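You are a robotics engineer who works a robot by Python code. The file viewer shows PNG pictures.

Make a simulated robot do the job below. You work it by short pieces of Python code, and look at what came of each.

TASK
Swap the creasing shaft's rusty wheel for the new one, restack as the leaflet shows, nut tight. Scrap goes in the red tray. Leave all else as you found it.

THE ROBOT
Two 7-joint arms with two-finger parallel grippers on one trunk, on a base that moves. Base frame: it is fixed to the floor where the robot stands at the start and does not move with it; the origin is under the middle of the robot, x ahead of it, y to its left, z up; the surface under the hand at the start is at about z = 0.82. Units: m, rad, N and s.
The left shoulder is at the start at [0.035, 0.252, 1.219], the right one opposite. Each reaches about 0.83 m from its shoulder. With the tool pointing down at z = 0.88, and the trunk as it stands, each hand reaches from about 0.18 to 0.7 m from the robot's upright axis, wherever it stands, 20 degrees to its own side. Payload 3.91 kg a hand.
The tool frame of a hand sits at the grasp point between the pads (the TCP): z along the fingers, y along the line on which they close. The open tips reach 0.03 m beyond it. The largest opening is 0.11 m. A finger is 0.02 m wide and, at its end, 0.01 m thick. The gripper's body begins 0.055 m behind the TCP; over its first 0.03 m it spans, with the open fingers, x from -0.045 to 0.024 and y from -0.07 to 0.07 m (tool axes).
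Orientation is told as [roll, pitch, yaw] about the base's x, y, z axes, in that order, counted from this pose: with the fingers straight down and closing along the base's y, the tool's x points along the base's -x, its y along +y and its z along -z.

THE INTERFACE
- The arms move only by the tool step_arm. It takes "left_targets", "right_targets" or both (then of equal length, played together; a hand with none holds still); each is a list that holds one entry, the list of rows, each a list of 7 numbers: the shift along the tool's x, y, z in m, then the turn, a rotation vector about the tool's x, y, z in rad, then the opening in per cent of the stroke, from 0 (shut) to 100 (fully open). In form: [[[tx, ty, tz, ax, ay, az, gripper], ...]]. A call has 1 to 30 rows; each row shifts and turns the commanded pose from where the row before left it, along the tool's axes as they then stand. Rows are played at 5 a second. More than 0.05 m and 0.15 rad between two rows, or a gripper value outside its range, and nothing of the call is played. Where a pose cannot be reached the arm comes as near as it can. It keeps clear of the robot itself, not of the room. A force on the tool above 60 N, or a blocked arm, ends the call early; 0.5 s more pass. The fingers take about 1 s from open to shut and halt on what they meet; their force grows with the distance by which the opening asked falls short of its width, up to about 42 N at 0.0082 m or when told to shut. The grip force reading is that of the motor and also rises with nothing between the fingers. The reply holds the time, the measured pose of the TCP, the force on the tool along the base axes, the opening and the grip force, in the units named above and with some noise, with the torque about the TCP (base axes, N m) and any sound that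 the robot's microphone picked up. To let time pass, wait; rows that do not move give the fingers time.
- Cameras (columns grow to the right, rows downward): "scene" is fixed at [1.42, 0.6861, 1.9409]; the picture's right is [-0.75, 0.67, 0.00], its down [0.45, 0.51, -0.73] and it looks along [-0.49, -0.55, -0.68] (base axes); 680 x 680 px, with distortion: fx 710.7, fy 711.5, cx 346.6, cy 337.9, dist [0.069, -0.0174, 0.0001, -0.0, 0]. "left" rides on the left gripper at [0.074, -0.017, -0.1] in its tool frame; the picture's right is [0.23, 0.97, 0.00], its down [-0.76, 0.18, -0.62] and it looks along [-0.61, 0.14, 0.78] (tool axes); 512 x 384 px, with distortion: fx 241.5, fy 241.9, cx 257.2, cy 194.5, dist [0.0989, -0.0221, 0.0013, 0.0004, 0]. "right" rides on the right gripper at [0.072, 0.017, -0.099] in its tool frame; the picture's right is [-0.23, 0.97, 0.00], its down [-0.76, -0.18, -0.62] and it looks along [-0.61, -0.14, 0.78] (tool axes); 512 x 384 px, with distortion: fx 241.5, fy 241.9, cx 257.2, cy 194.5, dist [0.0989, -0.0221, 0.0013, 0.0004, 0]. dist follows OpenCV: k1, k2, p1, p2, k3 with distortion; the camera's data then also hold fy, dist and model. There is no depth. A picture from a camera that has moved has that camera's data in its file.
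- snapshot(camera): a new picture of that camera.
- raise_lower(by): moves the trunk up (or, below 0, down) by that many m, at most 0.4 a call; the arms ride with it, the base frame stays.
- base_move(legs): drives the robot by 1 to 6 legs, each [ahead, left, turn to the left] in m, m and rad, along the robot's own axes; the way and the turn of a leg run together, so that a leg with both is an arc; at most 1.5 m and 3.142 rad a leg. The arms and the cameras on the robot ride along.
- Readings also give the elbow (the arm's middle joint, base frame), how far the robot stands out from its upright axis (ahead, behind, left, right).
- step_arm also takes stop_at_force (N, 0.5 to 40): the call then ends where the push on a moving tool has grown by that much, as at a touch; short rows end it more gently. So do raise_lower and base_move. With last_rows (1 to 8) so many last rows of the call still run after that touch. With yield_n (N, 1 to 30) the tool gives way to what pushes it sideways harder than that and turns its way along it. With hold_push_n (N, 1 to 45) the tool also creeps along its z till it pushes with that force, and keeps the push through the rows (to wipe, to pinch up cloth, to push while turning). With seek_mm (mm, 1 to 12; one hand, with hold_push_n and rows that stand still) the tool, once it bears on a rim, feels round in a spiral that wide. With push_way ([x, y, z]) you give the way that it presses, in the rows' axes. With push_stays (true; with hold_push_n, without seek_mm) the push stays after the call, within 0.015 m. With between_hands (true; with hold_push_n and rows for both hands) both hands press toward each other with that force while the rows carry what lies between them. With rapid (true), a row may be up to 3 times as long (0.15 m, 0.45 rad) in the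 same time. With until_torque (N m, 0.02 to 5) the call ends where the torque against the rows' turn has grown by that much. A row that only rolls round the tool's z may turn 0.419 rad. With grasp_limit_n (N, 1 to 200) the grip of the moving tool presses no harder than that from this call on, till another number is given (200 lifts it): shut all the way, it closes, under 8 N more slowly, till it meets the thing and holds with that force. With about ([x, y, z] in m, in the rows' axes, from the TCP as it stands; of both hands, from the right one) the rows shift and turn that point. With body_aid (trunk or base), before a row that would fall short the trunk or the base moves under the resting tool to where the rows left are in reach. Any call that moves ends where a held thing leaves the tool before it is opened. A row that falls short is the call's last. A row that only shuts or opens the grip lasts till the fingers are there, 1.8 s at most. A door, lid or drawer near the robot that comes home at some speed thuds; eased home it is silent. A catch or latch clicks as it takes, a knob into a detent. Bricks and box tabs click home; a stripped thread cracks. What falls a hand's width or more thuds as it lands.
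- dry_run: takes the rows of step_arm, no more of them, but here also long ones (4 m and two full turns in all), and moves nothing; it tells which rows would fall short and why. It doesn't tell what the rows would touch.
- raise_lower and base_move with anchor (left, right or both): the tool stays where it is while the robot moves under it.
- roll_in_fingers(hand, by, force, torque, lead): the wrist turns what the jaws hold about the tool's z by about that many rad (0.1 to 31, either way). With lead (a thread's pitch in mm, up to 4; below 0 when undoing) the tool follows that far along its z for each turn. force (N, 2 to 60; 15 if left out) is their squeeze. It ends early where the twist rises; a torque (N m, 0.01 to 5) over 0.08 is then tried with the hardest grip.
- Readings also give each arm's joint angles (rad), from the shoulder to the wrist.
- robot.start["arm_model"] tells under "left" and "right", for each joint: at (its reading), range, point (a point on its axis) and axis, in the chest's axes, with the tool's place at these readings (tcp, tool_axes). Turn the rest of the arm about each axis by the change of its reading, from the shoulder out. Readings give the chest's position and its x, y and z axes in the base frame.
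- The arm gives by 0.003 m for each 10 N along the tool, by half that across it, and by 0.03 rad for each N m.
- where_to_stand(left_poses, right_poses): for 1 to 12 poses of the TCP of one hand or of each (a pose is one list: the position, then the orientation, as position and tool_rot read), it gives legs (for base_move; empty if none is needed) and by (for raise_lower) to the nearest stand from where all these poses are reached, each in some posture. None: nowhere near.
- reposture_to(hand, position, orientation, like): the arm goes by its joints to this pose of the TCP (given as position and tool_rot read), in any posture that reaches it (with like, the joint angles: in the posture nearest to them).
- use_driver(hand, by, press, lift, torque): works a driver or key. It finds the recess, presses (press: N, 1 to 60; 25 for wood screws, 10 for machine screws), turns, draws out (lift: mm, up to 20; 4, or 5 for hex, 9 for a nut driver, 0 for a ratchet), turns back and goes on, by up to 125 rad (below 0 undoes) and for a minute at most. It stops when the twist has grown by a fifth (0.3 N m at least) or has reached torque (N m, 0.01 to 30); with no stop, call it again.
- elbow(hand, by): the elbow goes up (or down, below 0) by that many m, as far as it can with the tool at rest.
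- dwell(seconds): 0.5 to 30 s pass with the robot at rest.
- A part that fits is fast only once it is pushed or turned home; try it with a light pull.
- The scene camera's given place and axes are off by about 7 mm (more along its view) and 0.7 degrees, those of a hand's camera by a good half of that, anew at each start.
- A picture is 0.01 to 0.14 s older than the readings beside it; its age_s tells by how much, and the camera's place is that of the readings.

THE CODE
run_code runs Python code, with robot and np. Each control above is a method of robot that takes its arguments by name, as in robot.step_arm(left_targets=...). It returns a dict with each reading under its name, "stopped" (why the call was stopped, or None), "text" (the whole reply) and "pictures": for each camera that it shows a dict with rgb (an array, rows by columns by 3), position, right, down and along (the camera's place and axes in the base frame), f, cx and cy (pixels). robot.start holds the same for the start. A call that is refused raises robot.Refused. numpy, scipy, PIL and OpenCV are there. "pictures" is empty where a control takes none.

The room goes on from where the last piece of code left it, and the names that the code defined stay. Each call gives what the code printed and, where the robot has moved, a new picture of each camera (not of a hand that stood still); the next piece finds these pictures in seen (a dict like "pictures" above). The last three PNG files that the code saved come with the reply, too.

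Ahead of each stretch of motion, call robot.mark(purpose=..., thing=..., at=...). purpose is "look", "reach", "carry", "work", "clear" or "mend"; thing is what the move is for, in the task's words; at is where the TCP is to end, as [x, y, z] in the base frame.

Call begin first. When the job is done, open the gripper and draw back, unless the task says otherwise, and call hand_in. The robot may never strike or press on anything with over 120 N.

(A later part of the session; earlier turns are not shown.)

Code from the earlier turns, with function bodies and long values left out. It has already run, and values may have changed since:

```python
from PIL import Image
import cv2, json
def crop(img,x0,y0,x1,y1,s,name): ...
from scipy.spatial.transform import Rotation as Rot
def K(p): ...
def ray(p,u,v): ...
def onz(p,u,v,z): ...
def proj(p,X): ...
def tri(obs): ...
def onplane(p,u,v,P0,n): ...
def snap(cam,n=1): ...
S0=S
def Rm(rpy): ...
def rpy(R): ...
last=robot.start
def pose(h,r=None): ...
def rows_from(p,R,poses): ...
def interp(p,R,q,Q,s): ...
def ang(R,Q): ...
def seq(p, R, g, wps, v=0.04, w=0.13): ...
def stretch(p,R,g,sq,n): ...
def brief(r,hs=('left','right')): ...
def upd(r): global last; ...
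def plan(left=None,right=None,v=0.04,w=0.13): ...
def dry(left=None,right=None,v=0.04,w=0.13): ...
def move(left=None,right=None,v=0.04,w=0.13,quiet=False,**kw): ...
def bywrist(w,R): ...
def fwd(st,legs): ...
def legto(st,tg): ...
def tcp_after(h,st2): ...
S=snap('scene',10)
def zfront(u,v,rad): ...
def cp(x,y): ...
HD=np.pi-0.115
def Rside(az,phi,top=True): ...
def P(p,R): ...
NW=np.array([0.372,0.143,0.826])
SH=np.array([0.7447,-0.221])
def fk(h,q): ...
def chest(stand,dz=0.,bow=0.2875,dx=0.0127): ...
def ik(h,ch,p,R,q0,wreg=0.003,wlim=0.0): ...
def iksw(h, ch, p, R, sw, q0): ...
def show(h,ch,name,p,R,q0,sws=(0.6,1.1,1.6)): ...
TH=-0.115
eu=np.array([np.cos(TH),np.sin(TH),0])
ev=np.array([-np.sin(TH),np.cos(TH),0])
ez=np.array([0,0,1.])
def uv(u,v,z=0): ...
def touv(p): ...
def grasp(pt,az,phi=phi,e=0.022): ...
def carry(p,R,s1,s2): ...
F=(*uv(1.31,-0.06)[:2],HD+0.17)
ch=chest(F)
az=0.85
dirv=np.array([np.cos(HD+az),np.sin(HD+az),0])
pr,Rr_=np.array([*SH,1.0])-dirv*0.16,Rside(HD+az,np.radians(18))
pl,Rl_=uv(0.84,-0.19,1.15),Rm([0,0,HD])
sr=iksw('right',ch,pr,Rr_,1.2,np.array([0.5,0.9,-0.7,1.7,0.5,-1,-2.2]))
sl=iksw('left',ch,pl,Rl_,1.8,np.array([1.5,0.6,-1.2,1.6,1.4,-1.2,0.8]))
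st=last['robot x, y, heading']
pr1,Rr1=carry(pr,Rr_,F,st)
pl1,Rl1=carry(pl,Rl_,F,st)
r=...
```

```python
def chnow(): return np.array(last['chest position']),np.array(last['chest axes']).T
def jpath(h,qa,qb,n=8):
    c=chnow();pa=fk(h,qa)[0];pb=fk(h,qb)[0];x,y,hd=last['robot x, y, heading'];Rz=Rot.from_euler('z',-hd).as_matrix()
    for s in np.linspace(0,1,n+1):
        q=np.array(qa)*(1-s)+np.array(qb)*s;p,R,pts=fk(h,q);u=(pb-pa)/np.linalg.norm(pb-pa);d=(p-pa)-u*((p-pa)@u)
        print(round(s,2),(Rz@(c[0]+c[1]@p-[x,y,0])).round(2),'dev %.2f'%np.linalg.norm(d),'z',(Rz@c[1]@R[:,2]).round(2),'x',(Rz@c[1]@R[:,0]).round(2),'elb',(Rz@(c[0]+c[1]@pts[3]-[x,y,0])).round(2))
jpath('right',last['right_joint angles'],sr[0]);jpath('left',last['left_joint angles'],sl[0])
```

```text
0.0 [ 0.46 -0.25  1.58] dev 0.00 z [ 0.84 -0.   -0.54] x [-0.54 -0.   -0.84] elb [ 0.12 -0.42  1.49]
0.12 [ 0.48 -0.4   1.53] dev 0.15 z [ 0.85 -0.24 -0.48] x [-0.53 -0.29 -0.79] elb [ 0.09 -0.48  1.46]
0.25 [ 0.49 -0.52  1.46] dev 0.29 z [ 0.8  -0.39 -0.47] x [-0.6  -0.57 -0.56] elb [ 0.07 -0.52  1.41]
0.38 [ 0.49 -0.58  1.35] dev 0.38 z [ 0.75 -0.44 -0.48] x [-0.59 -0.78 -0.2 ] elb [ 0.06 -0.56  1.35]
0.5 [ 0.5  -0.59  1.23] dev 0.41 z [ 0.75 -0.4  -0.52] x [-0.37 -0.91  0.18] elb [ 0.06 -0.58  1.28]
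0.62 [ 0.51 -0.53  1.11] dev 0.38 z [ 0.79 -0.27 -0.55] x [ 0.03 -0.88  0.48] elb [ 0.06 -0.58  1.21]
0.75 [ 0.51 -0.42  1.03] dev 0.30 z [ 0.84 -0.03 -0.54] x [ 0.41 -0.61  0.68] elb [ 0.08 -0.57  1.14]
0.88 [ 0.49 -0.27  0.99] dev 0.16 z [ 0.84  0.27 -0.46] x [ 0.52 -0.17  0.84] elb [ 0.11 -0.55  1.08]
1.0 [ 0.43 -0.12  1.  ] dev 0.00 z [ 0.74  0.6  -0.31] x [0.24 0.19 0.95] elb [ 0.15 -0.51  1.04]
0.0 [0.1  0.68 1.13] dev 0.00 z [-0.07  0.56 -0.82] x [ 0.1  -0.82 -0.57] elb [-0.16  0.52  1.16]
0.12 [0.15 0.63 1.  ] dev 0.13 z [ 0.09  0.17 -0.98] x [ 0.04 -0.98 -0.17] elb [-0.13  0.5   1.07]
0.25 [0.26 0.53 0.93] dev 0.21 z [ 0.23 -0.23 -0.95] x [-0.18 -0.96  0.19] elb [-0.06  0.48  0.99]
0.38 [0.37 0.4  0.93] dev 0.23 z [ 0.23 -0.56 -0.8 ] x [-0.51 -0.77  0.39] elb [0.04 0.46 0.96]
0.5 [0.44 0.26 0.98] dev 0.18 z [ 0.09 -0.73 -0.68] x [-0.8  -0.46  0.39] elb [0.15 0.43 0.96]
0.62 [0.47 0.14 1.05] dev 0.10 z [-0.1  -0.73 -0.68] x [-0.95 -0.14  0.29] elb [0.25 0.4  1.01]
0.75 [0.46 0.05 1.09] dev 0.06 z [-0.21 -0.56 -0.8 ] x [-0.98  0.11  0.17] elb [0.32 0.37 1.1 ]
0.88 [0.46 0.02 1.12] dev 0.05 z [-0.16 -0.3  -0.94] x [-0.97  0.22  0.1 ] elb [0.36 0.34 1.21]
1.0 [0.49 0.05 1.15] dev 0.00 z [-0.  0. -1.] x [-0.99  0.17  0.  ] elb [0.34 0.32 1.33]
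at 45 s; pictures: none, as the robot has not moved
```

```python
def rb(p,R):
    return carry(p,R,(0,0,0),last['robot x, y, heading'])
Rmid=Rside(0.1,0.55,False)@Rot.from_euler('z',-1.6).as_matrix()
wr=[(*rb([0.45,-0.26,1.27],Rmid),100),(pr1,Rr1,100)]
wl=[(*rb([0.36,0.45,1.10],Rm([0,-0.3,0.6])),100),(pl1,Rl1,100)]
print(rb([0,0,0],Rmid)[1],ang(pose('right')[1],wr[0][1]),ang(wr[0][1],Rr1))
dry(wl,wr)
# my own continuation of the path
for h,w_ in (('right',wr),('left',wl)):
    q=np.array(last[h+'_joint angles']);c=chnow()
    for i,(p,R,g) in enumerate(seq(*pose(h),100,w_)):
        q,e,el,m=ik(h,c,p,R,q,0.004,0.002)
        if i%3==0: print(h,i,q.round(2),round(e,4))
    print(q.round(2))
```

```text
[[-0.3947  0.472  -0.7883]
 [ 0.9185  0.2259 -0.3246]
 [ 0.0249 -0.8522 -0.5227]] 1.6567676458504763 1.856587324131839
28 left hand would fall short: row 25, 26, 27, 28 (row 25: joint 2 at its end (1 is at the shoulder); short by 0.008 m and 0.017 rad; another posture of the arm reaches the last pose; with body_aid the robot looks for a place from which the rows are in reach)
right hand would fall short: row 17, 18, 19, 20, 21, 22, 23, 25 (row 17: joint 4 at its end (1 is at the shoulder); short by 0.021 m and 0.122 rad; another posture of the arm reaches the last pose; with body_aid the robot looks for a place from which the rows are in reach)
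right 0 [ 0.02  2.46  1.15  1.51  1.82 -1.36  0.62] 0.0
right 3 [-0.04  2.31  1.18  1.8   1.68 -1.3   0.41] 0.0
right 6 [-0.09  2.19  1.15  2.04  1.55 -1.23  0.17] 0.0
right 9 [-0.15  2.09  1.08  2.23  1.39 -1.16 -0.08] 0.0
right 12 [-0.22  2.02  0.97  2.37  1.19 -1.09 -0.34] 0.0
right 15 [-0.35  2.03  0.89  2.51  0.78 -1.02 -0.4 ] 0.0012
right 18 [-0.56  2.07  0.83  2.51  0.4  -0.92 -0.54] 0.0185
right 21 [-0.77  2.13  0.75  2.51 -0.08 -0.92 -0.63] 0.0137
right 24 [-0.88  2.28  0.62  2.48 -0.4  -0.99 -0.74] 0.0
right 27 [-0.99  2.42  0.57  2.37 -0.59 -0.96 -0.92] 0.0
[-0.99  2.42  0.57  2.37 -0.59 -0.96 -0.92]
left 0 [-0.96  0.86  1.68  2.29  1.04 -1.93  1.35] 0.0
left 3 [-0.93  1.08  1.6   2.38  1.2  -1.91  1.36] 0.0
left 6 [-0.83  1.35  1.42  2.34  1.33 -1.8   1.33] 0.0
left 9 [-0.73  1.67  1.23  2.26  1.48 -1.64  1.29] 0.0
left 12 [-0.69  2.05  1.16  2.18  1.67 -1.51  1.35] 0.0
left 15 [-0.73  2.41  1.21  1.97  1.84 -1.43  1.27] 0.0
left 18 [-1.02  2.57  1.57  1.8   1.78 -1.53  1.13] 0.0369
[-1.02  2.57  1.57  1.8   1.8  -1.44  1.07]
at 45 s; pictures: scene
```

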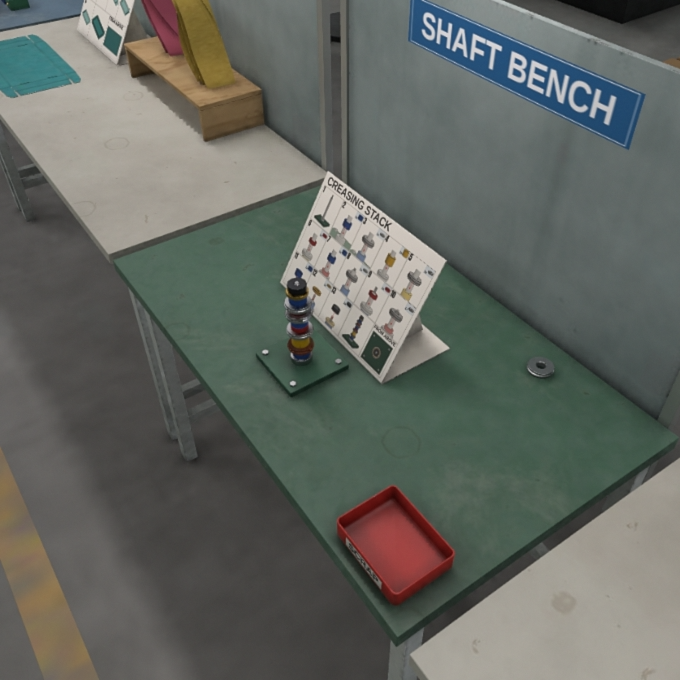

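```python
qmr=np.array([0.35,1.65,0.1,2.15,0.9,-0.9,-0.9])
jpath('right',last['right_joint angles'],qmr,4);jpath('right',qmr,sr[0],4)
qml=np.array([0.6,1.25,0.0,2.05,1.5,-1.6,1.2])
jpath('left',last['left_joint angles'],qml,4);jpath('left',qml,sl[0],4)
```

```text
0.0 [ 0.46 -0.25  1.58] dev 0.00 z [ 0.84 -0.   -0.54] x [-0.54 -0.   -0.84] elb [ 0.12 -0.42  1.49]
0.25 [ 0.49 -0.39  1.52] dev 0.09 z [ 0.85 -0.21 -0.48] x [-0.52 -0.37 -0.77] elb [ 0.09 -0.48  1.45]
0.5 [ 0.5  -0.48  1.42] dev 0.12 z [ 0.84 -0.3  -0.46] x [-0.52 -0.71 -0.48] elb [ 0.07 -0.53  1.4 ]
0.75 [ 0.5  -0.5   1.31] dev 0.09 z [ 0.84 -0.27 -0.47] x [-0.35 -0.93 -0.09] elb [ 0.06 -0.57  1.33]
1.0 [ 0.5  -0.46  1.19] dev 0.00 z [ 0.87 -0.11 -0.47] x [ 0.02 -0.96  0.27] elb [ 0.06 -0.58  1.25]
0.0 [ 0.5  -0.46  1.19] dev 0.00 z [ 0.87 -0.11 -0.47] x [ 0.02 -0.96  0.27] elb [ 0.06 -0.58  1.25]
0.25 [ 0.5  -0.42  1.11] dev 0.06 z [ 0.88 -0.01 -0.48] x [ 0.27 -0.82  0.51] elb [ 0.07 -0.58  1.19]
0.5 [ 0.49 -0.35  1.04] dev 0.08 z [ 0.87  0.15 -0.47] x [ 0.47 -0.53  0.71] elb [ 0.09 -0.57  1.13]
0.75 [ 0.47 -0.24  1.01] dev 0.06 z [ 0.84  0.37 -0.41] x [ 0.49 -0.15  0.86] elb [ 0.11 -0.54  1.08]
1.0 [ 0.43 -0.12  1.  ] dev 0.00 z [ 0.74  0.6  -0.31] x [0.24 0.19 0.95] elb [ 0.15 -0.51  1.04]
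0.0 [0.1  0.68 1.13] dev 0.00 z [-0.07  0.56 -0.82] x [ 0.1  -0.82 -0.57] elb [-0.16  0.52  1.16]
0.25 [0.22 0.62 1.05] dev 0.07 z [ 0.17  0.27 -0.95] x [-0.12 -0.95 -0.3 ] elb [-0.09  0.54  1.1 ]
0.5 [0.32 0.54 1.03] dev 0.07 z [ 0.31  0.01 -0.95] x [-0.4  -0.9  -0.14] elb [-0.02  0.55  1.08]
0.75 [0.38 0.46 1.05] dev 0.04 z [ 0.33 -0.16 -0.93] x [-0.63 -0.77 -0.09] elb [0.05 0.56 1.09]
1.0 [0.42 0.41 1.08] dev 0.00 z [ 0.3  -0.24 -0.92] x [-0.76 -0.64 -0.08] elb [0.1  0.57 1.13]
0.0 [0.42 0.41 1.08] dev 0.00 z [ 0.3  -0.24 -0.92] x [-0.76 -0.64 -0.08] elb [0.1  0.57 1.13]
0.25 [0.46 0.31 1.06] dev 0.04 z [ 0.16 -0.49 -0.86] x [-0.89 -0.45  0.09] elb [0.18 0.53 1.1 ]
0.5 [0.48 0.18 1.09] dev 0.04 z [-0.03 -0.53 -0.85] x [-0.98 -0.15  0.13] elb [0.27 0.47 1.13]
0.75 [0.48 0.09 1.12] dev 0.02 z [-0.11 -0.34 -0.93] x [-0.99  0.09  0.09] elb [0.34 0.4  1.21]
1.0 [0.49 0.05 1.15] dev 0.00 z [-0.  0. -1.] x [-0.99  0.17  0.  ] elb [0.34 0.32 1.33]
at 45 s; pictures: none, as the robot has not moved
```

```python
fl=lambda a_:[float(x) for x in a_]
def repo(h,p,R,q):
    r=upd(robot.reposture_to(hand=h,position=fl(p),orientation=fl(rpy(R)),like=fl(q)));brief(r,[h]);return r
def fkw(h,q):
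    c=chnow();p,R,_=fk(h,q);return c[0]+c[1]@p,Rot.from_matrix(c[1]@R).as_matrix()
robot.mark(purpose="reach",thing="the stack (right hand to its side-on ready posture)",at=fl(pr1))
repo('right',*fkw('right',qmr),qmr);repo('right',pr1,Rr1,sr[0])
robot.mark(purpose="reach",thing="the nut (left hand to its top-down ready posture)",at=fl(pl1))
repo('left',*fkw('left',qml),qml);r=repo('left',pl1,Rl1,sl[0]);print(r['text'])
```

```text
t=47.6 stopped=None
 right p=[1.1987, 2.3015, 1.192] rot=[-1.062, 0.272, -1.254] F=[-0.4, -0.3, 0.0] T=[0.01, -0.01, 0.03] open=0.1100 gf=0.0 elbow=[1.5795, 2.5435, 1.2552] q=[0.333, 1.662, 0.101, 2.147, 0.892, -0.883, -0.888]
t=50.4 stopped=None
 right p=[1.366, 1.9968, 0.9997] rot=[0.008, 1.256, 0.976] F=[-0.7, -0.9, 0.6] T=[0.0, 0.01, 0.02] open=0.1100 gf=0.1 elbow=[1.5252, 2.4504, 1.039] q=[0.777, 0.951, -0.986, 2.363, 0.079, -0.668, -2.253]
t=54.5 stopped=None
 left p=[1.529, 1.489, 1.075] rot=[-0.39, -0.081, -2.15] F=[-0.1, -0.4, 0.2] T=[0.0, 0.02, 0.0] open=0.1100 gf=0.1 elbow=[1.8799, 1.4356, 1.1322] q=[0.602, 1.257, -0.014, 2.047, 1.501, -1.588, 1.201]
t=58.7 stopped=None
 left p=[1.3559, 1.8181, 1.15] rot=[-0.003, 0.004, -3.022] F=[0.3, -0.7, -0.2] T=[-0.01, 0.01, -0.01] open=0.1100 gf=0.1 elbow=[1.5686, 1.5975, 1.3164] q=[2.176, 0.302, -1.639, 1.494, 1.871, -1.62, 1.021]
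time: 58.7
left_position: [1.3559, 1.8181, 1.15]
left_tool_rot: [-0.003, 0.004, -3.022]
left_ft_force: [0.3, -0.7, -0.2]
left_torque: [-0.01, 0.01, -0.01]
left_opening: 0.11
left_finger_force: 0.1
left_joint angles: [2.176, 0.302, -1.639, 1.494, 1.871, -1.62, 1.021]
left_elbow: [1.5686, 1.5975, 1.3164]
right_position: [1.3658, 1.9972, 0.9997]
right_tool_rot: [0.002, 1.252, 0.971]
right_ft_force: [-0.1, 0.6, 0.8]
right_torque: [0.02, -0.01, -0.02]
right_opening: 0.11
right_finger_force: 0.3
right_joint angles: [0.794, 0.96, -0.998, 2.368, 0.075, -0.67, -2.238]
right_elbow: [1.5147, 2.4482, 1.0397]
trunk travel left (down, up): [-0.474, 0.041]
robot x, y, heading: [1.8069, 2.0042, -2.851]
stands out: [0.536, 0.28, 0.388, 0.584]
chest position: [1.7936, 1.9992, 1.2234]
chest axes: [[-0.918, -0.2723, -0.2882], [0.2844, -0.9587, 0.0], [-0.2763, -0.082, 0.9576]]
at 59 s; pictures: scene, right, left
```

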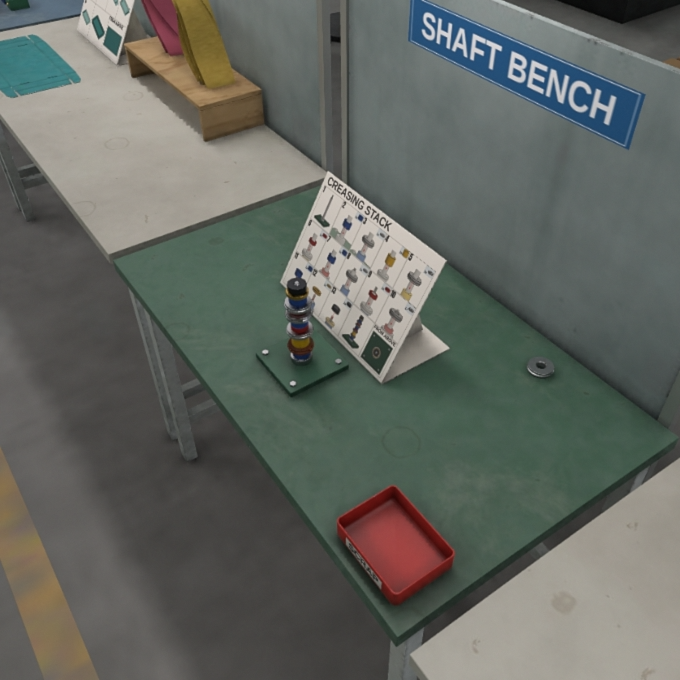

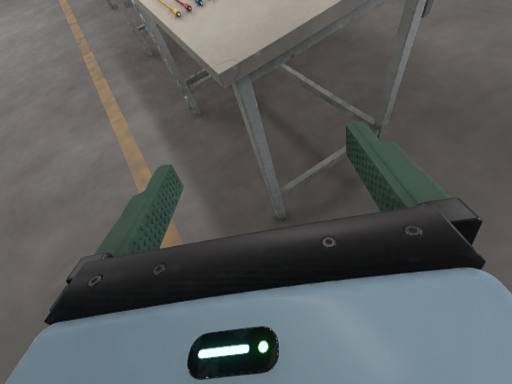

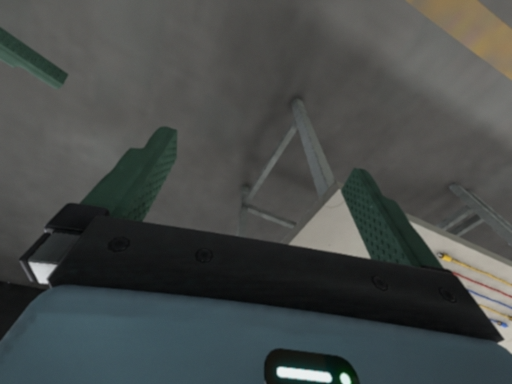

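```python
st=last['robot x, y, heading'];hF=F[2]-2*np.pi
tg=[(*uv(1.63,1.2)[:2],hF),(*uv(1.60,0.3)[:2],hF),(*uv(1.43,-0.06)[:2],hF)]
legs=[];s=st
for t_ in tg: legs.append(legto(s,t_));s=t_
print(legs)
robot.mark(purpose="reach",thing="the creasing shaft (driving to its front)",at=tcp_after('left',tg[-1]))
r=upd(robot.base_move(legs=legs));print(r['text']);print(touv(last['robot x, y, heading']))
```

```text
[[0.22153213144301026, 0.9779519407193253, -0.23559265358979342], [0.1818316571675828, 0.8819508197465947, 0.0], [0.22845505603874397, 0.32604951674605254, 0.0]]
time: 78.4
left_position: [0.9177, -0.2901, 1.149]
left_tool_rot: [0.003, -0.001, 3.029]
left_ft_force: [0.1, -0.5, -0.4]
left_torque: [-0.02, -0.01, -0.02]
left_opening: 0.11
left_finger_force: 0.0
left_joint angles: [2.176, 0.3, -1.641, 1.496, 1.866, -1.62, 1.025]
left_elbow: [1.0712, -0.5568, 1.3153]
right_position: [0.9685, -0.1206, 1.001]
right_tool_rot: [0.001, 1.255, 0.737]
right_ft_force: [0.1, 0.6, 0.5]
right_torque: [-0.03, 0.0, 0.01]
right_opening: 0.11
right_finger_force: 0.0
right_joint angles: [0.794, 0.96, -0.998, 2.368, 0.075, -0.67, -2.238]
right_elbow: [1.224, 0.2844, 1.0405]
trunk travel left (down, up): [-0.472, 0.042]
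robot x, y, heading: [1.4007, -0.2169, -3.085]
stands out: [0.535, 0.28, 0.387, 0.584]
chest position: [1.3859, -0.217, 1.2239]
chest axes: [[-0.9562, -0.0522, -0.288], [0.0545, -0.9985, 0.0003], [-0.2876, -0.0154, 0.9576]]
[ 1.4163 -0.0547]
at 78 s; pictures: scene, right, left
```

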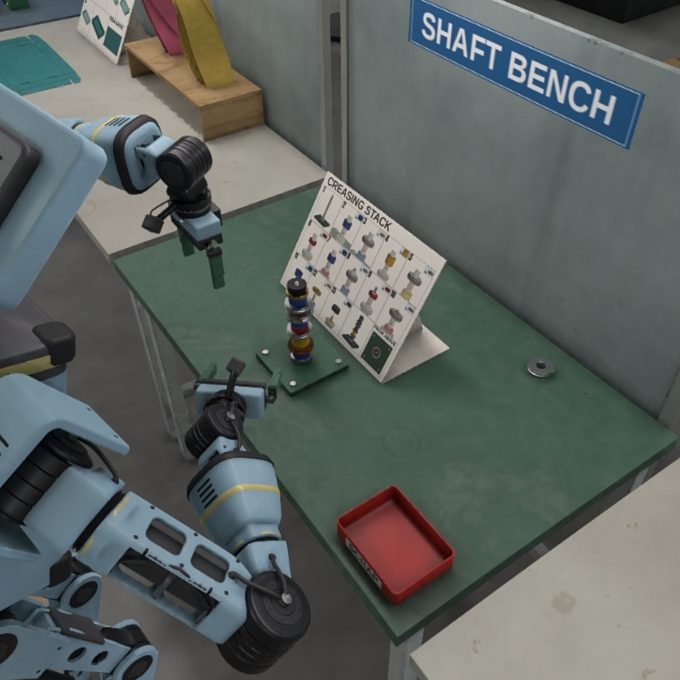

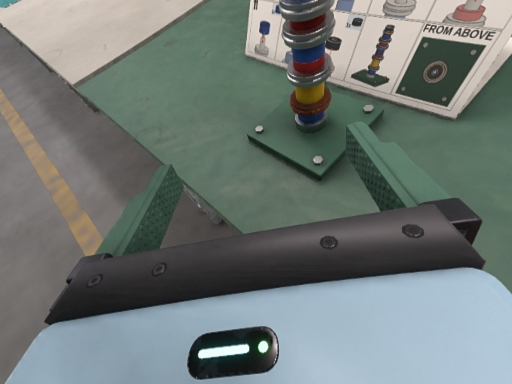

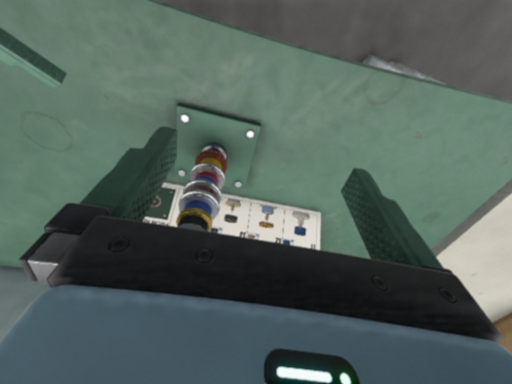

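```python
S1=snap('scene',4);R1=snap('right',8);L1=snap('left',8)
crop(R1['rgb'],240,0,400,190,6,'a.png');crop(L1['rgb'],140,90,330,250,6,'b.png');crop(S1['rgb'],130,140,330,470,3.3,'c.png')
def blob(p,u,v,r=6,dark=False):
    g=cv2.cvtColor(p['rgb'],cv2.COLOR_RGB2GRAY).astype(float);u0,v0=int(round(u)),int(round(v))
    w=g[v0-r:v0+r+1,u0-r:u0+r+1];w=-w if dark else w;th=(w.max()+np.median(w))/2;m=np.clip(w-th,0,None);m=np.minimum(m,m.max()*0.3)
    yy,xx=np.mgrid[-r:r+1,-r:r+1];return u0+(m*xx).sum()/m.sum(),v0+(m*yy).sum()/m.sum()
BR=[blob(R1,259,129),blob(R1,318,160),blob(R1,368,109)];BL=[blob(L1,250,134),blob(L1,184,118),blob(L1,181,173,4)];BS=[blob(S0,265,352,5),blob(S0,292,383,5),blob(S0,338,361,5)]
for i in range(3):
    print(BR[i],BL[i],BS[i]);print(' RL',tri([(R1,*BR[i]),(L1,*BL[i])]),'\n z.836',onz(R1,*BR[i],.836),onz(L1,*BL[i],.836),onz(S0,*BS[i],.836))
```

```text
(np.float64(258.6279292204687), np.float64(128.05619320899092)) (np.float64(249.85268505079827), np.float64(133.71640058055152)) (np.float64(264.8855432294418), np.float64(351.19651347068145))
 RL (array([ 0.8026, -0.2926,  0.8301]), [array([ 0.9, -1. ]), array([ 0.5, -1.1])]) 
 z.836 [ 0.8097 -0.2875  0.836 ] [ 0.8031 -0.2918  0.836 ] [ 0.7949 -0.2892  0.836 ]
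(np.float64(316.95097648465526), np.float64(159.36309286568354)) (np.float64(184.19844357976655), np.float64(117.9817607003891)) (np.float64(292.2017960013555), np.float64(382.7043375127076))
 RL (array([ 0.8177, -0.1762,  0.8309]), [array([ 1.1, -1.1]), array([ 0.5, -1.1])]) 
 z.836 [ 0.8238 -0.1743  0.836 ] [ 0.8178 -0.1765  0.836 ] [ 0.8097 -0.1728  0.836 ]
(np.float64(367.96830985915494), np.float64(107.39876760563381)) (np.float64(181.066417212348), np.float64(172.83442469597756)) (np.float64(338.0381679389313), np.float64(360.4192601291838))
 RL (array([ 0.702 , -0.1617,  0.8321]), [array([ 1.3, -1.2]), array([ 0.6, -0.9])]) 
 z.836 [ 0.7094 -0.1607  0.836 ] [ 0.7024 -0.1615  0.836 ] [ 0.6922 -0.1583  0.836 ]
at 78 s; pictures: a.png, b.png, c.png
```

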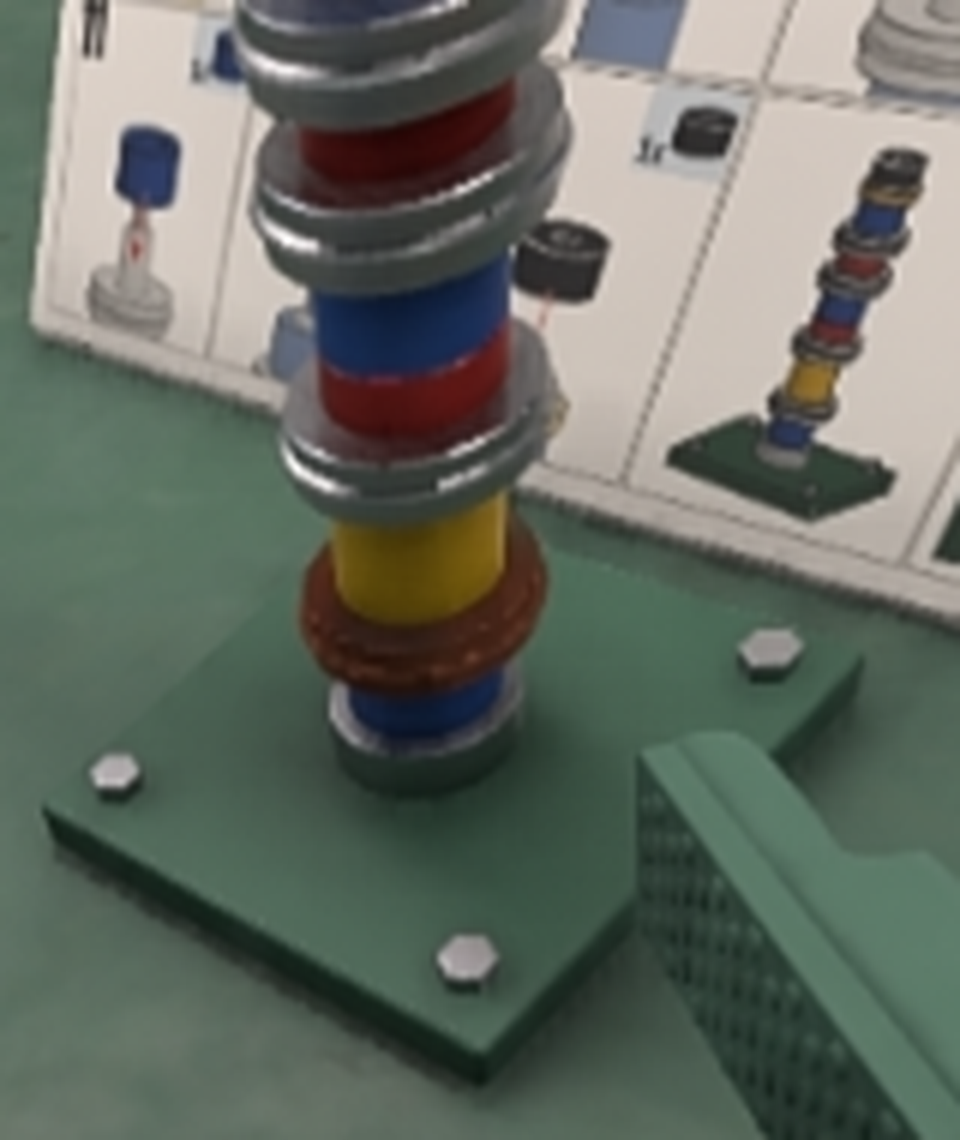

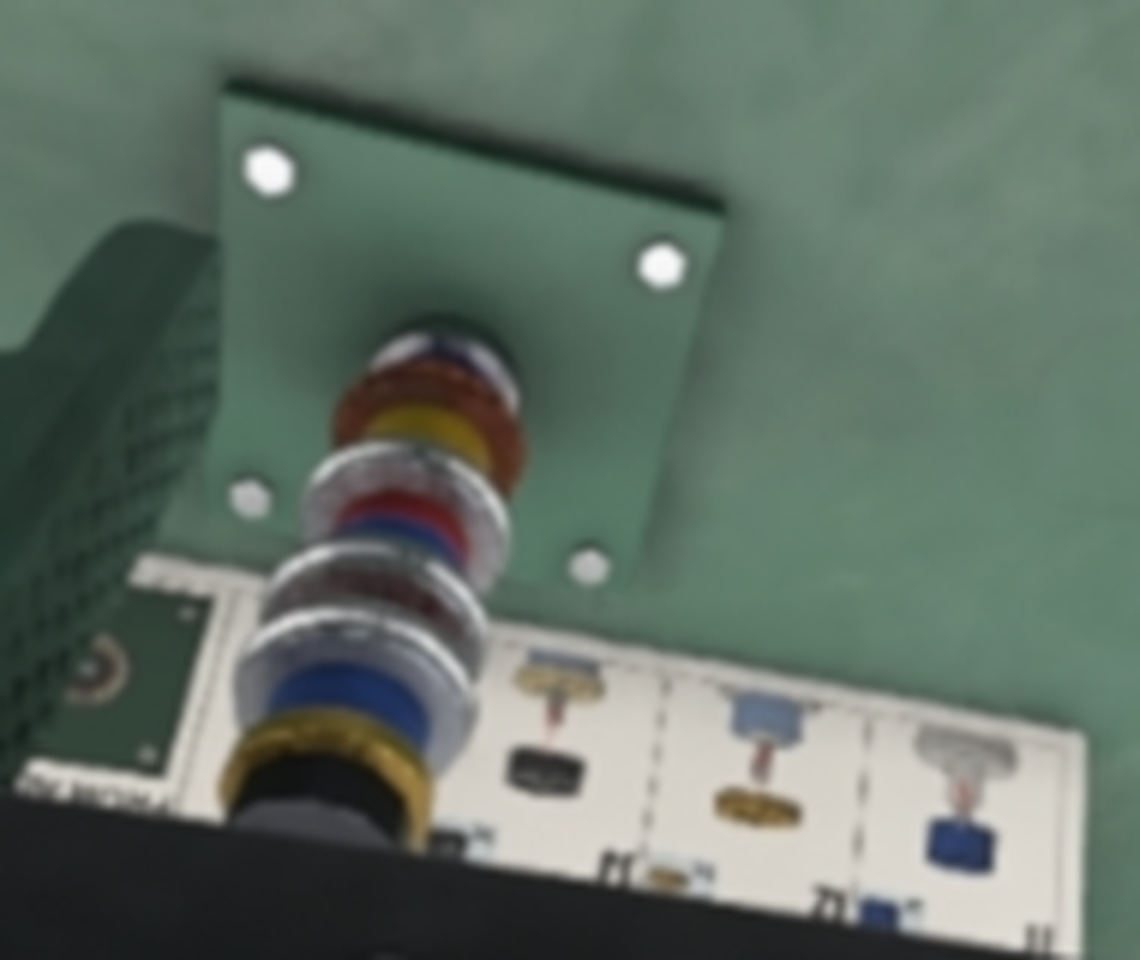

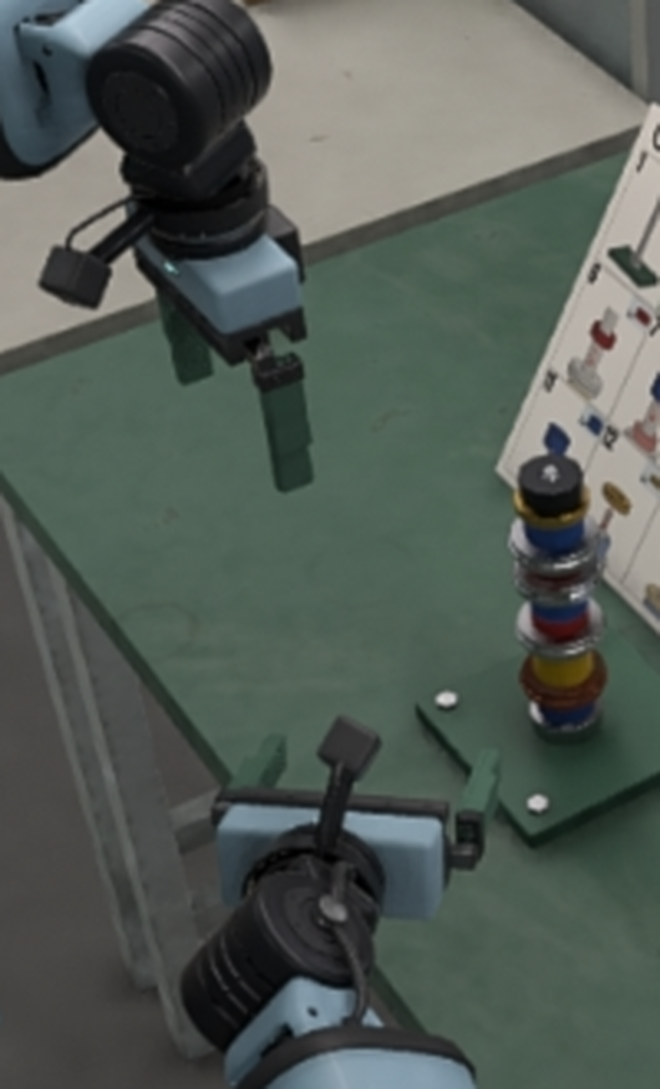

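```python
crop(R1['rgb'],272,0,342,120,10,'a.png');crop(R1['rgb'],345,0,500,95,8,'b.png')
S=S0=dict(S0)
src=np.float32([[327.5,171],[446.5,260.5],[382,382],[280.5,282]]);dst=np.float32([[0,0],[1600,0],[1600,1200],[0,1200]])
im=cv2.warpPerspective(snap('scene',20)['rgb'],cv2.getPerspectiveTransform(src,dst),(1600,1200),flags=cv2.INTER_LANCZOS4)
Image.fromarray(im[110:830,620:1600]).save('c.png')
```

```text
at 78 s; pictures: a.png, b.png, c.png
```

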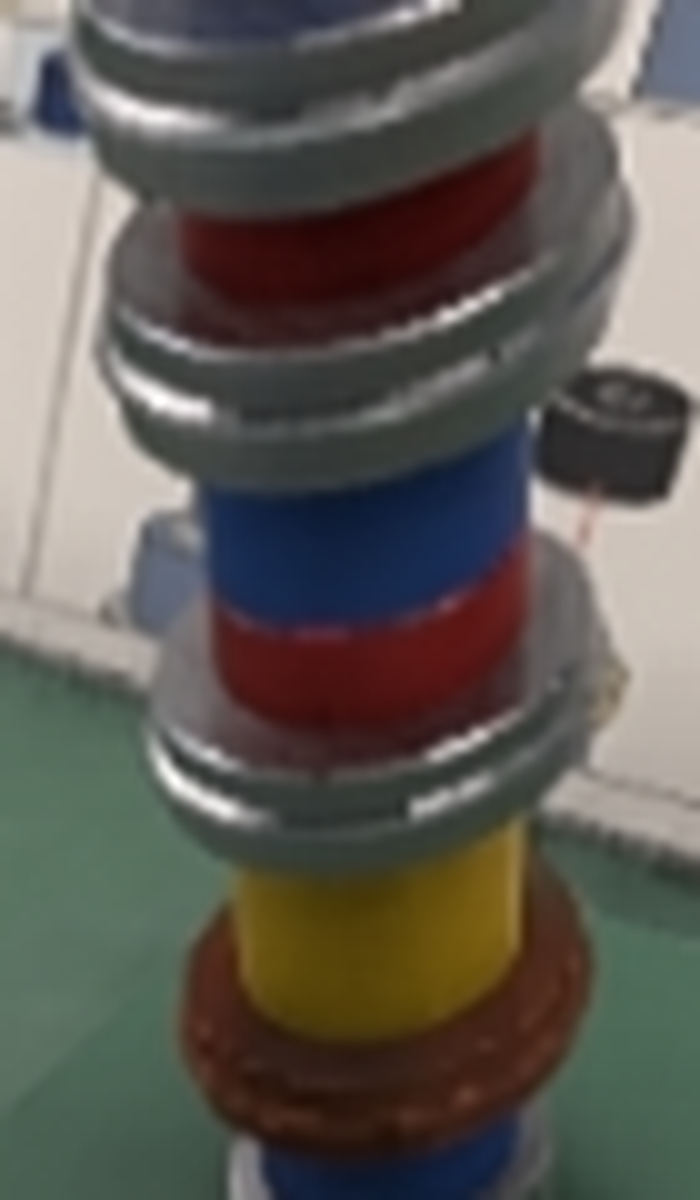

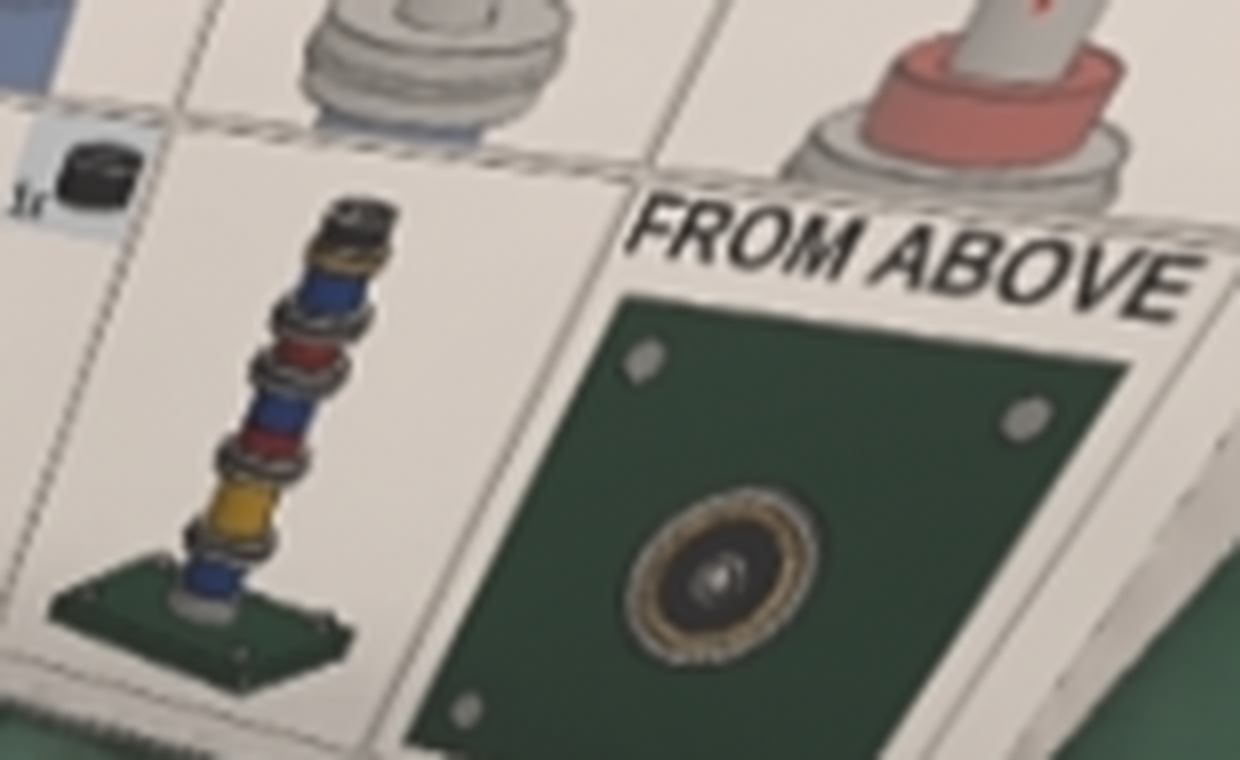

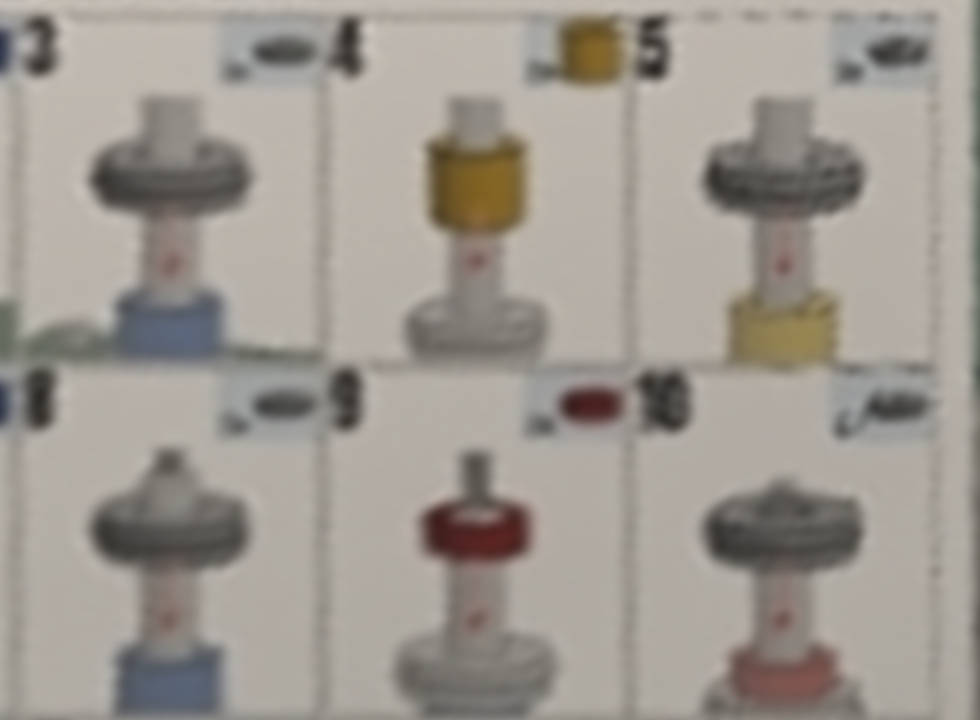

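```python
def overlay(p,pts,box,s,name,lines=()):
    x0,y0,x1,y1=box;im=cv2.resize(p['rgb'][y0:y1,x0:x1],None,fx=s,fy=s,interpolation=cv2.INTER_CUBIC)
    tf=lambda X:(np.atleast_2d(proj(p,X))-[x0,y0]+0.5)*s
    for q in (tf(pts) if len(pts) else []): cv2.circle(im,(int(q[0]),int(q[1])),3,(255,0,0),-1)
    for ln in lines: cv2.polylines(im,[tf(ln).astype(np.int32)],False,(255,0,255),1,cv2.LINE_AA)
    Image.fromarray(im).save(name)
def fingerlines(h,r=None):
    p,R=pose(h,r);o=(r or last)[h+'_opening']/2;L=[]
    for sg in (1,-1):
        L.append(p+np.array([[0.01,sg*o,-0.03],[0.01,sg*o,0.03],[-0.01,sg*o,0.03],[-0.01,sg*o,-0.03]])@R.T)
        L.append(p+np.array([[0.01,sg*o,0.03],[0.01,sg*(o+.01),0.03],[0.01,sg*(o+.01),0.0]])@R.T)
    return L
overlay(R1,[],(90,110,450,270),4,'a.png',fingerlines('right'));overlay(L1,[],(80,110,450,280),4,'b.png',fingerlines('left'))
for h,p_ in (('right',R1),('left',L1)):
    p,R=pose(h);print(R.T@(p_['position']-p),R.T@p_['right'],R.T@p_['down'],R.T@p_['along'])
SH=np.array([0.752,-0.227]);NW=np.array([0.376,0.139,0.827])
rp=[P(*grasp(NW,-0.1))]
print(robot.where_to_stand(right_poses=rp)['text'])
rp+=[P(*grasp([*SH,0.875],0.7)),P(*grasp([*SH,1.07],0.7))]
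print(robot.where_to_stand(right_poses=rp,left_poses=[P([*SH,1.03],Rm([0,0,HD]))])['text'])
print(robot.where_to_stand(right_poses=rp[1:],left_poses=[P([*SH,1.03],Rm([0,0,HD]))])['text'])
```

```text
[ 0.0703  0.0166 -0.0998] [-0.2283  0.9736 -0.0014] [-0.7607 -0.1792 -0.6238] [-0.6077 -0.1415  0.7815]
[ 0.0738 -0.0165 -0.1013] [ 0.227   0.974  -0.0007] [-0.7617  0.177  -0.6234] [-0.6071  0.142   0.7819]
legs: [[0.3, 0.0, 0.0]]
by: -0.1
legs: [[0.225, -0.15, 0.0], [0.0, 0.0, 0.262]]
by: -0.1
legs: [[0.15, -0.075, 0.0]]
by: 0.0
at 78 s; pictures: scene, a.png, b.png
```

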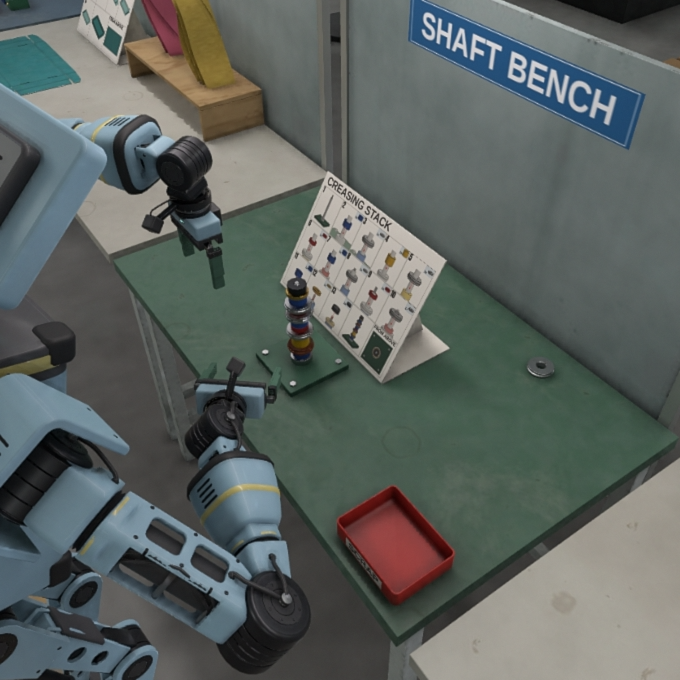

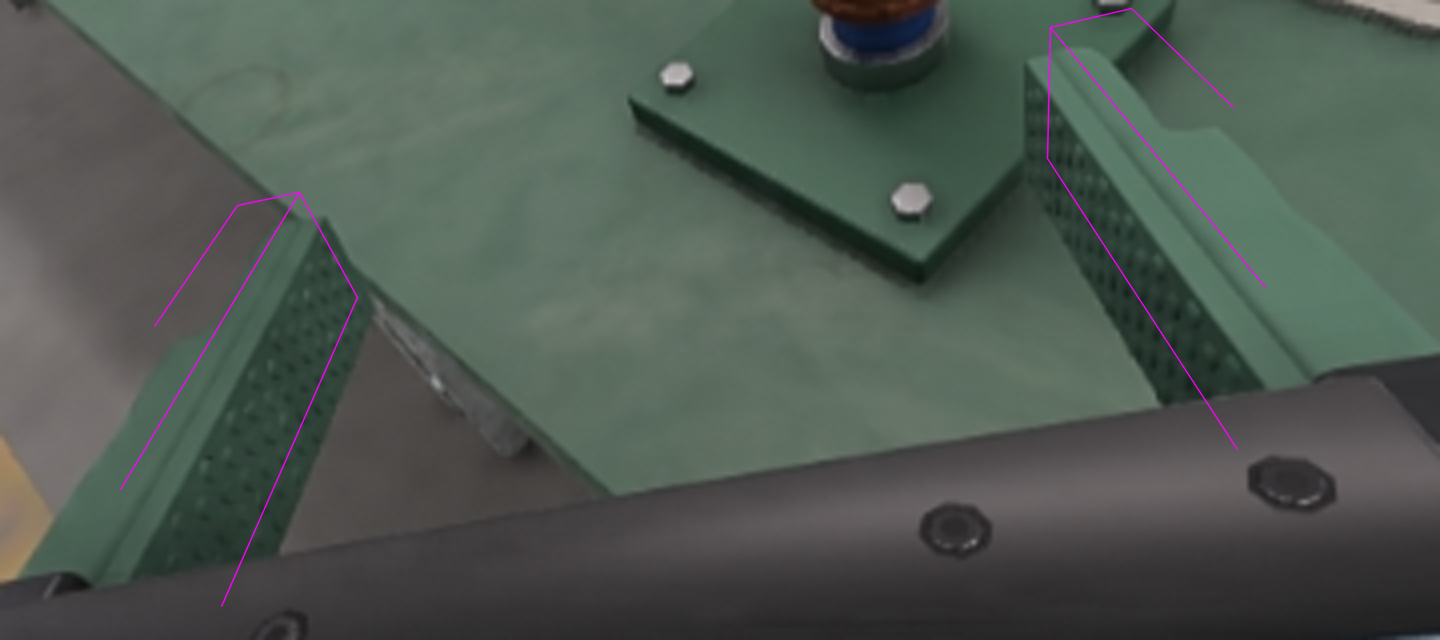

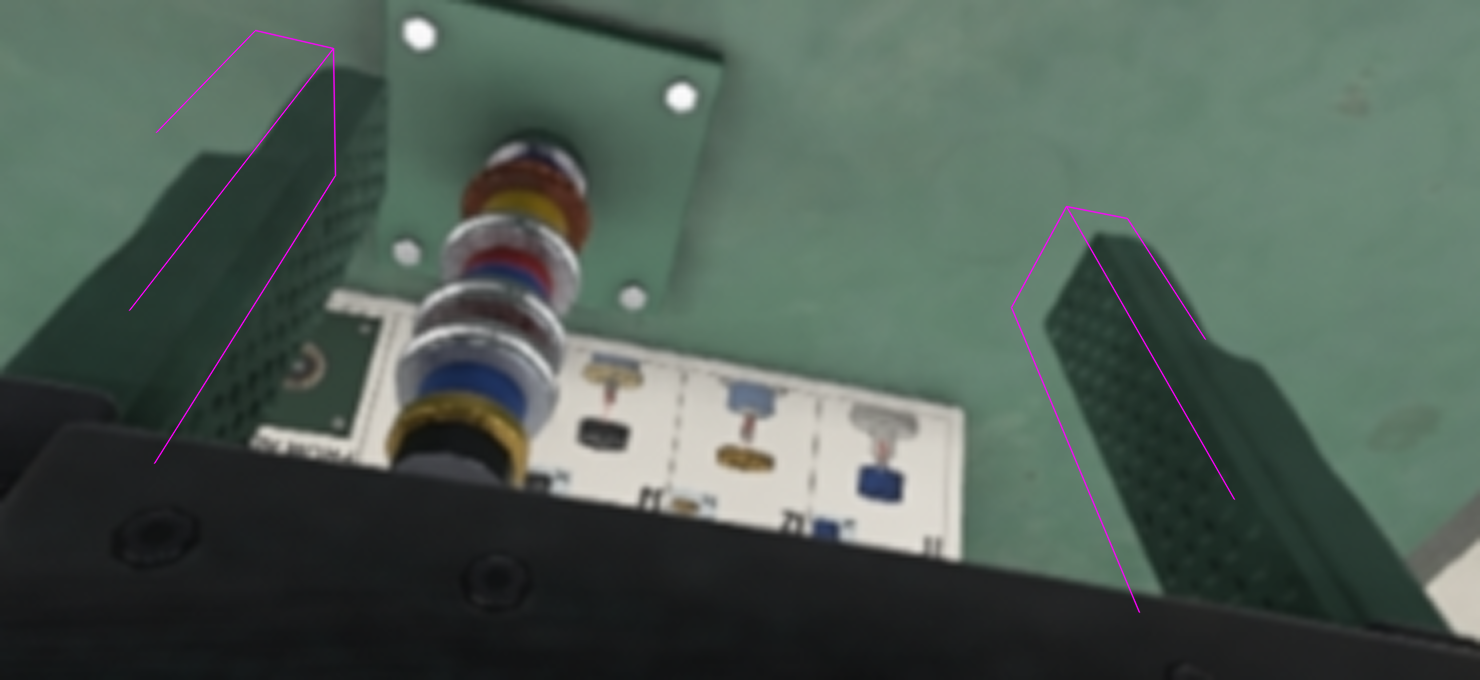

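```python
r=robot.snapshot(camera='right');print(r['text']);print(r.keys())
for i in range(5):
    r=robot.snapshot(camera='right');p_=r['pictures']['right'];print(p_['position'],p_['along'],p_['right'],r.get('right_position'),r.get('right_tool_rot'))
crop(R1['rgb'],135,150,205,220,12,'a.png');crop(R1['rgb'],330,110,400,180,12,'b.png')
im=np.hstack([cv2.resize(L1['rgb'][115:185,130:200],None,fx=10,fy=10,interpolation=cv2.INTER_CUBIC),cv2.resize(L1['rgb'][155:225,325:395],None,fx=10,fy=10,interpolation=cv2.INTER_CUBIC)]);Image.fromarray(np.clip(im*1.7,0,255).astype(np.uint8)).save('c.png')
```

```text
taken
dict_keys(['stopped', 'text', 'taken', 'pictures'])
[ 1.0115 -0.0593  1.0988] [-0.3159 -0.4767 -0.8204] [-0.6002  0.7701 -0.2163] None None
[ 1.0115 -0.0593  1.0988] [-0.3159 -0.4767 -0.8204] [-0.6002  0.7701 -0.2163] None None
[ 1.0115 -0.0593  1.0988] [-0.3159 -0.4767 -0.8204] [-0.6002  0.7701 -0.2163] None None
[ 1.0115 -0.0593  1.0988] [-0.3159 -0.4767 -0.8204] [-0.6002  0.7701 -0.2163] None None
[ 1.0115 -0.0593  1.0988] [-0.3159 -0.4767 -0.8204] [-0.6002  0.7701 -0.2163] None None
at 78 s; pictures: a.png, b.png, c.png
```

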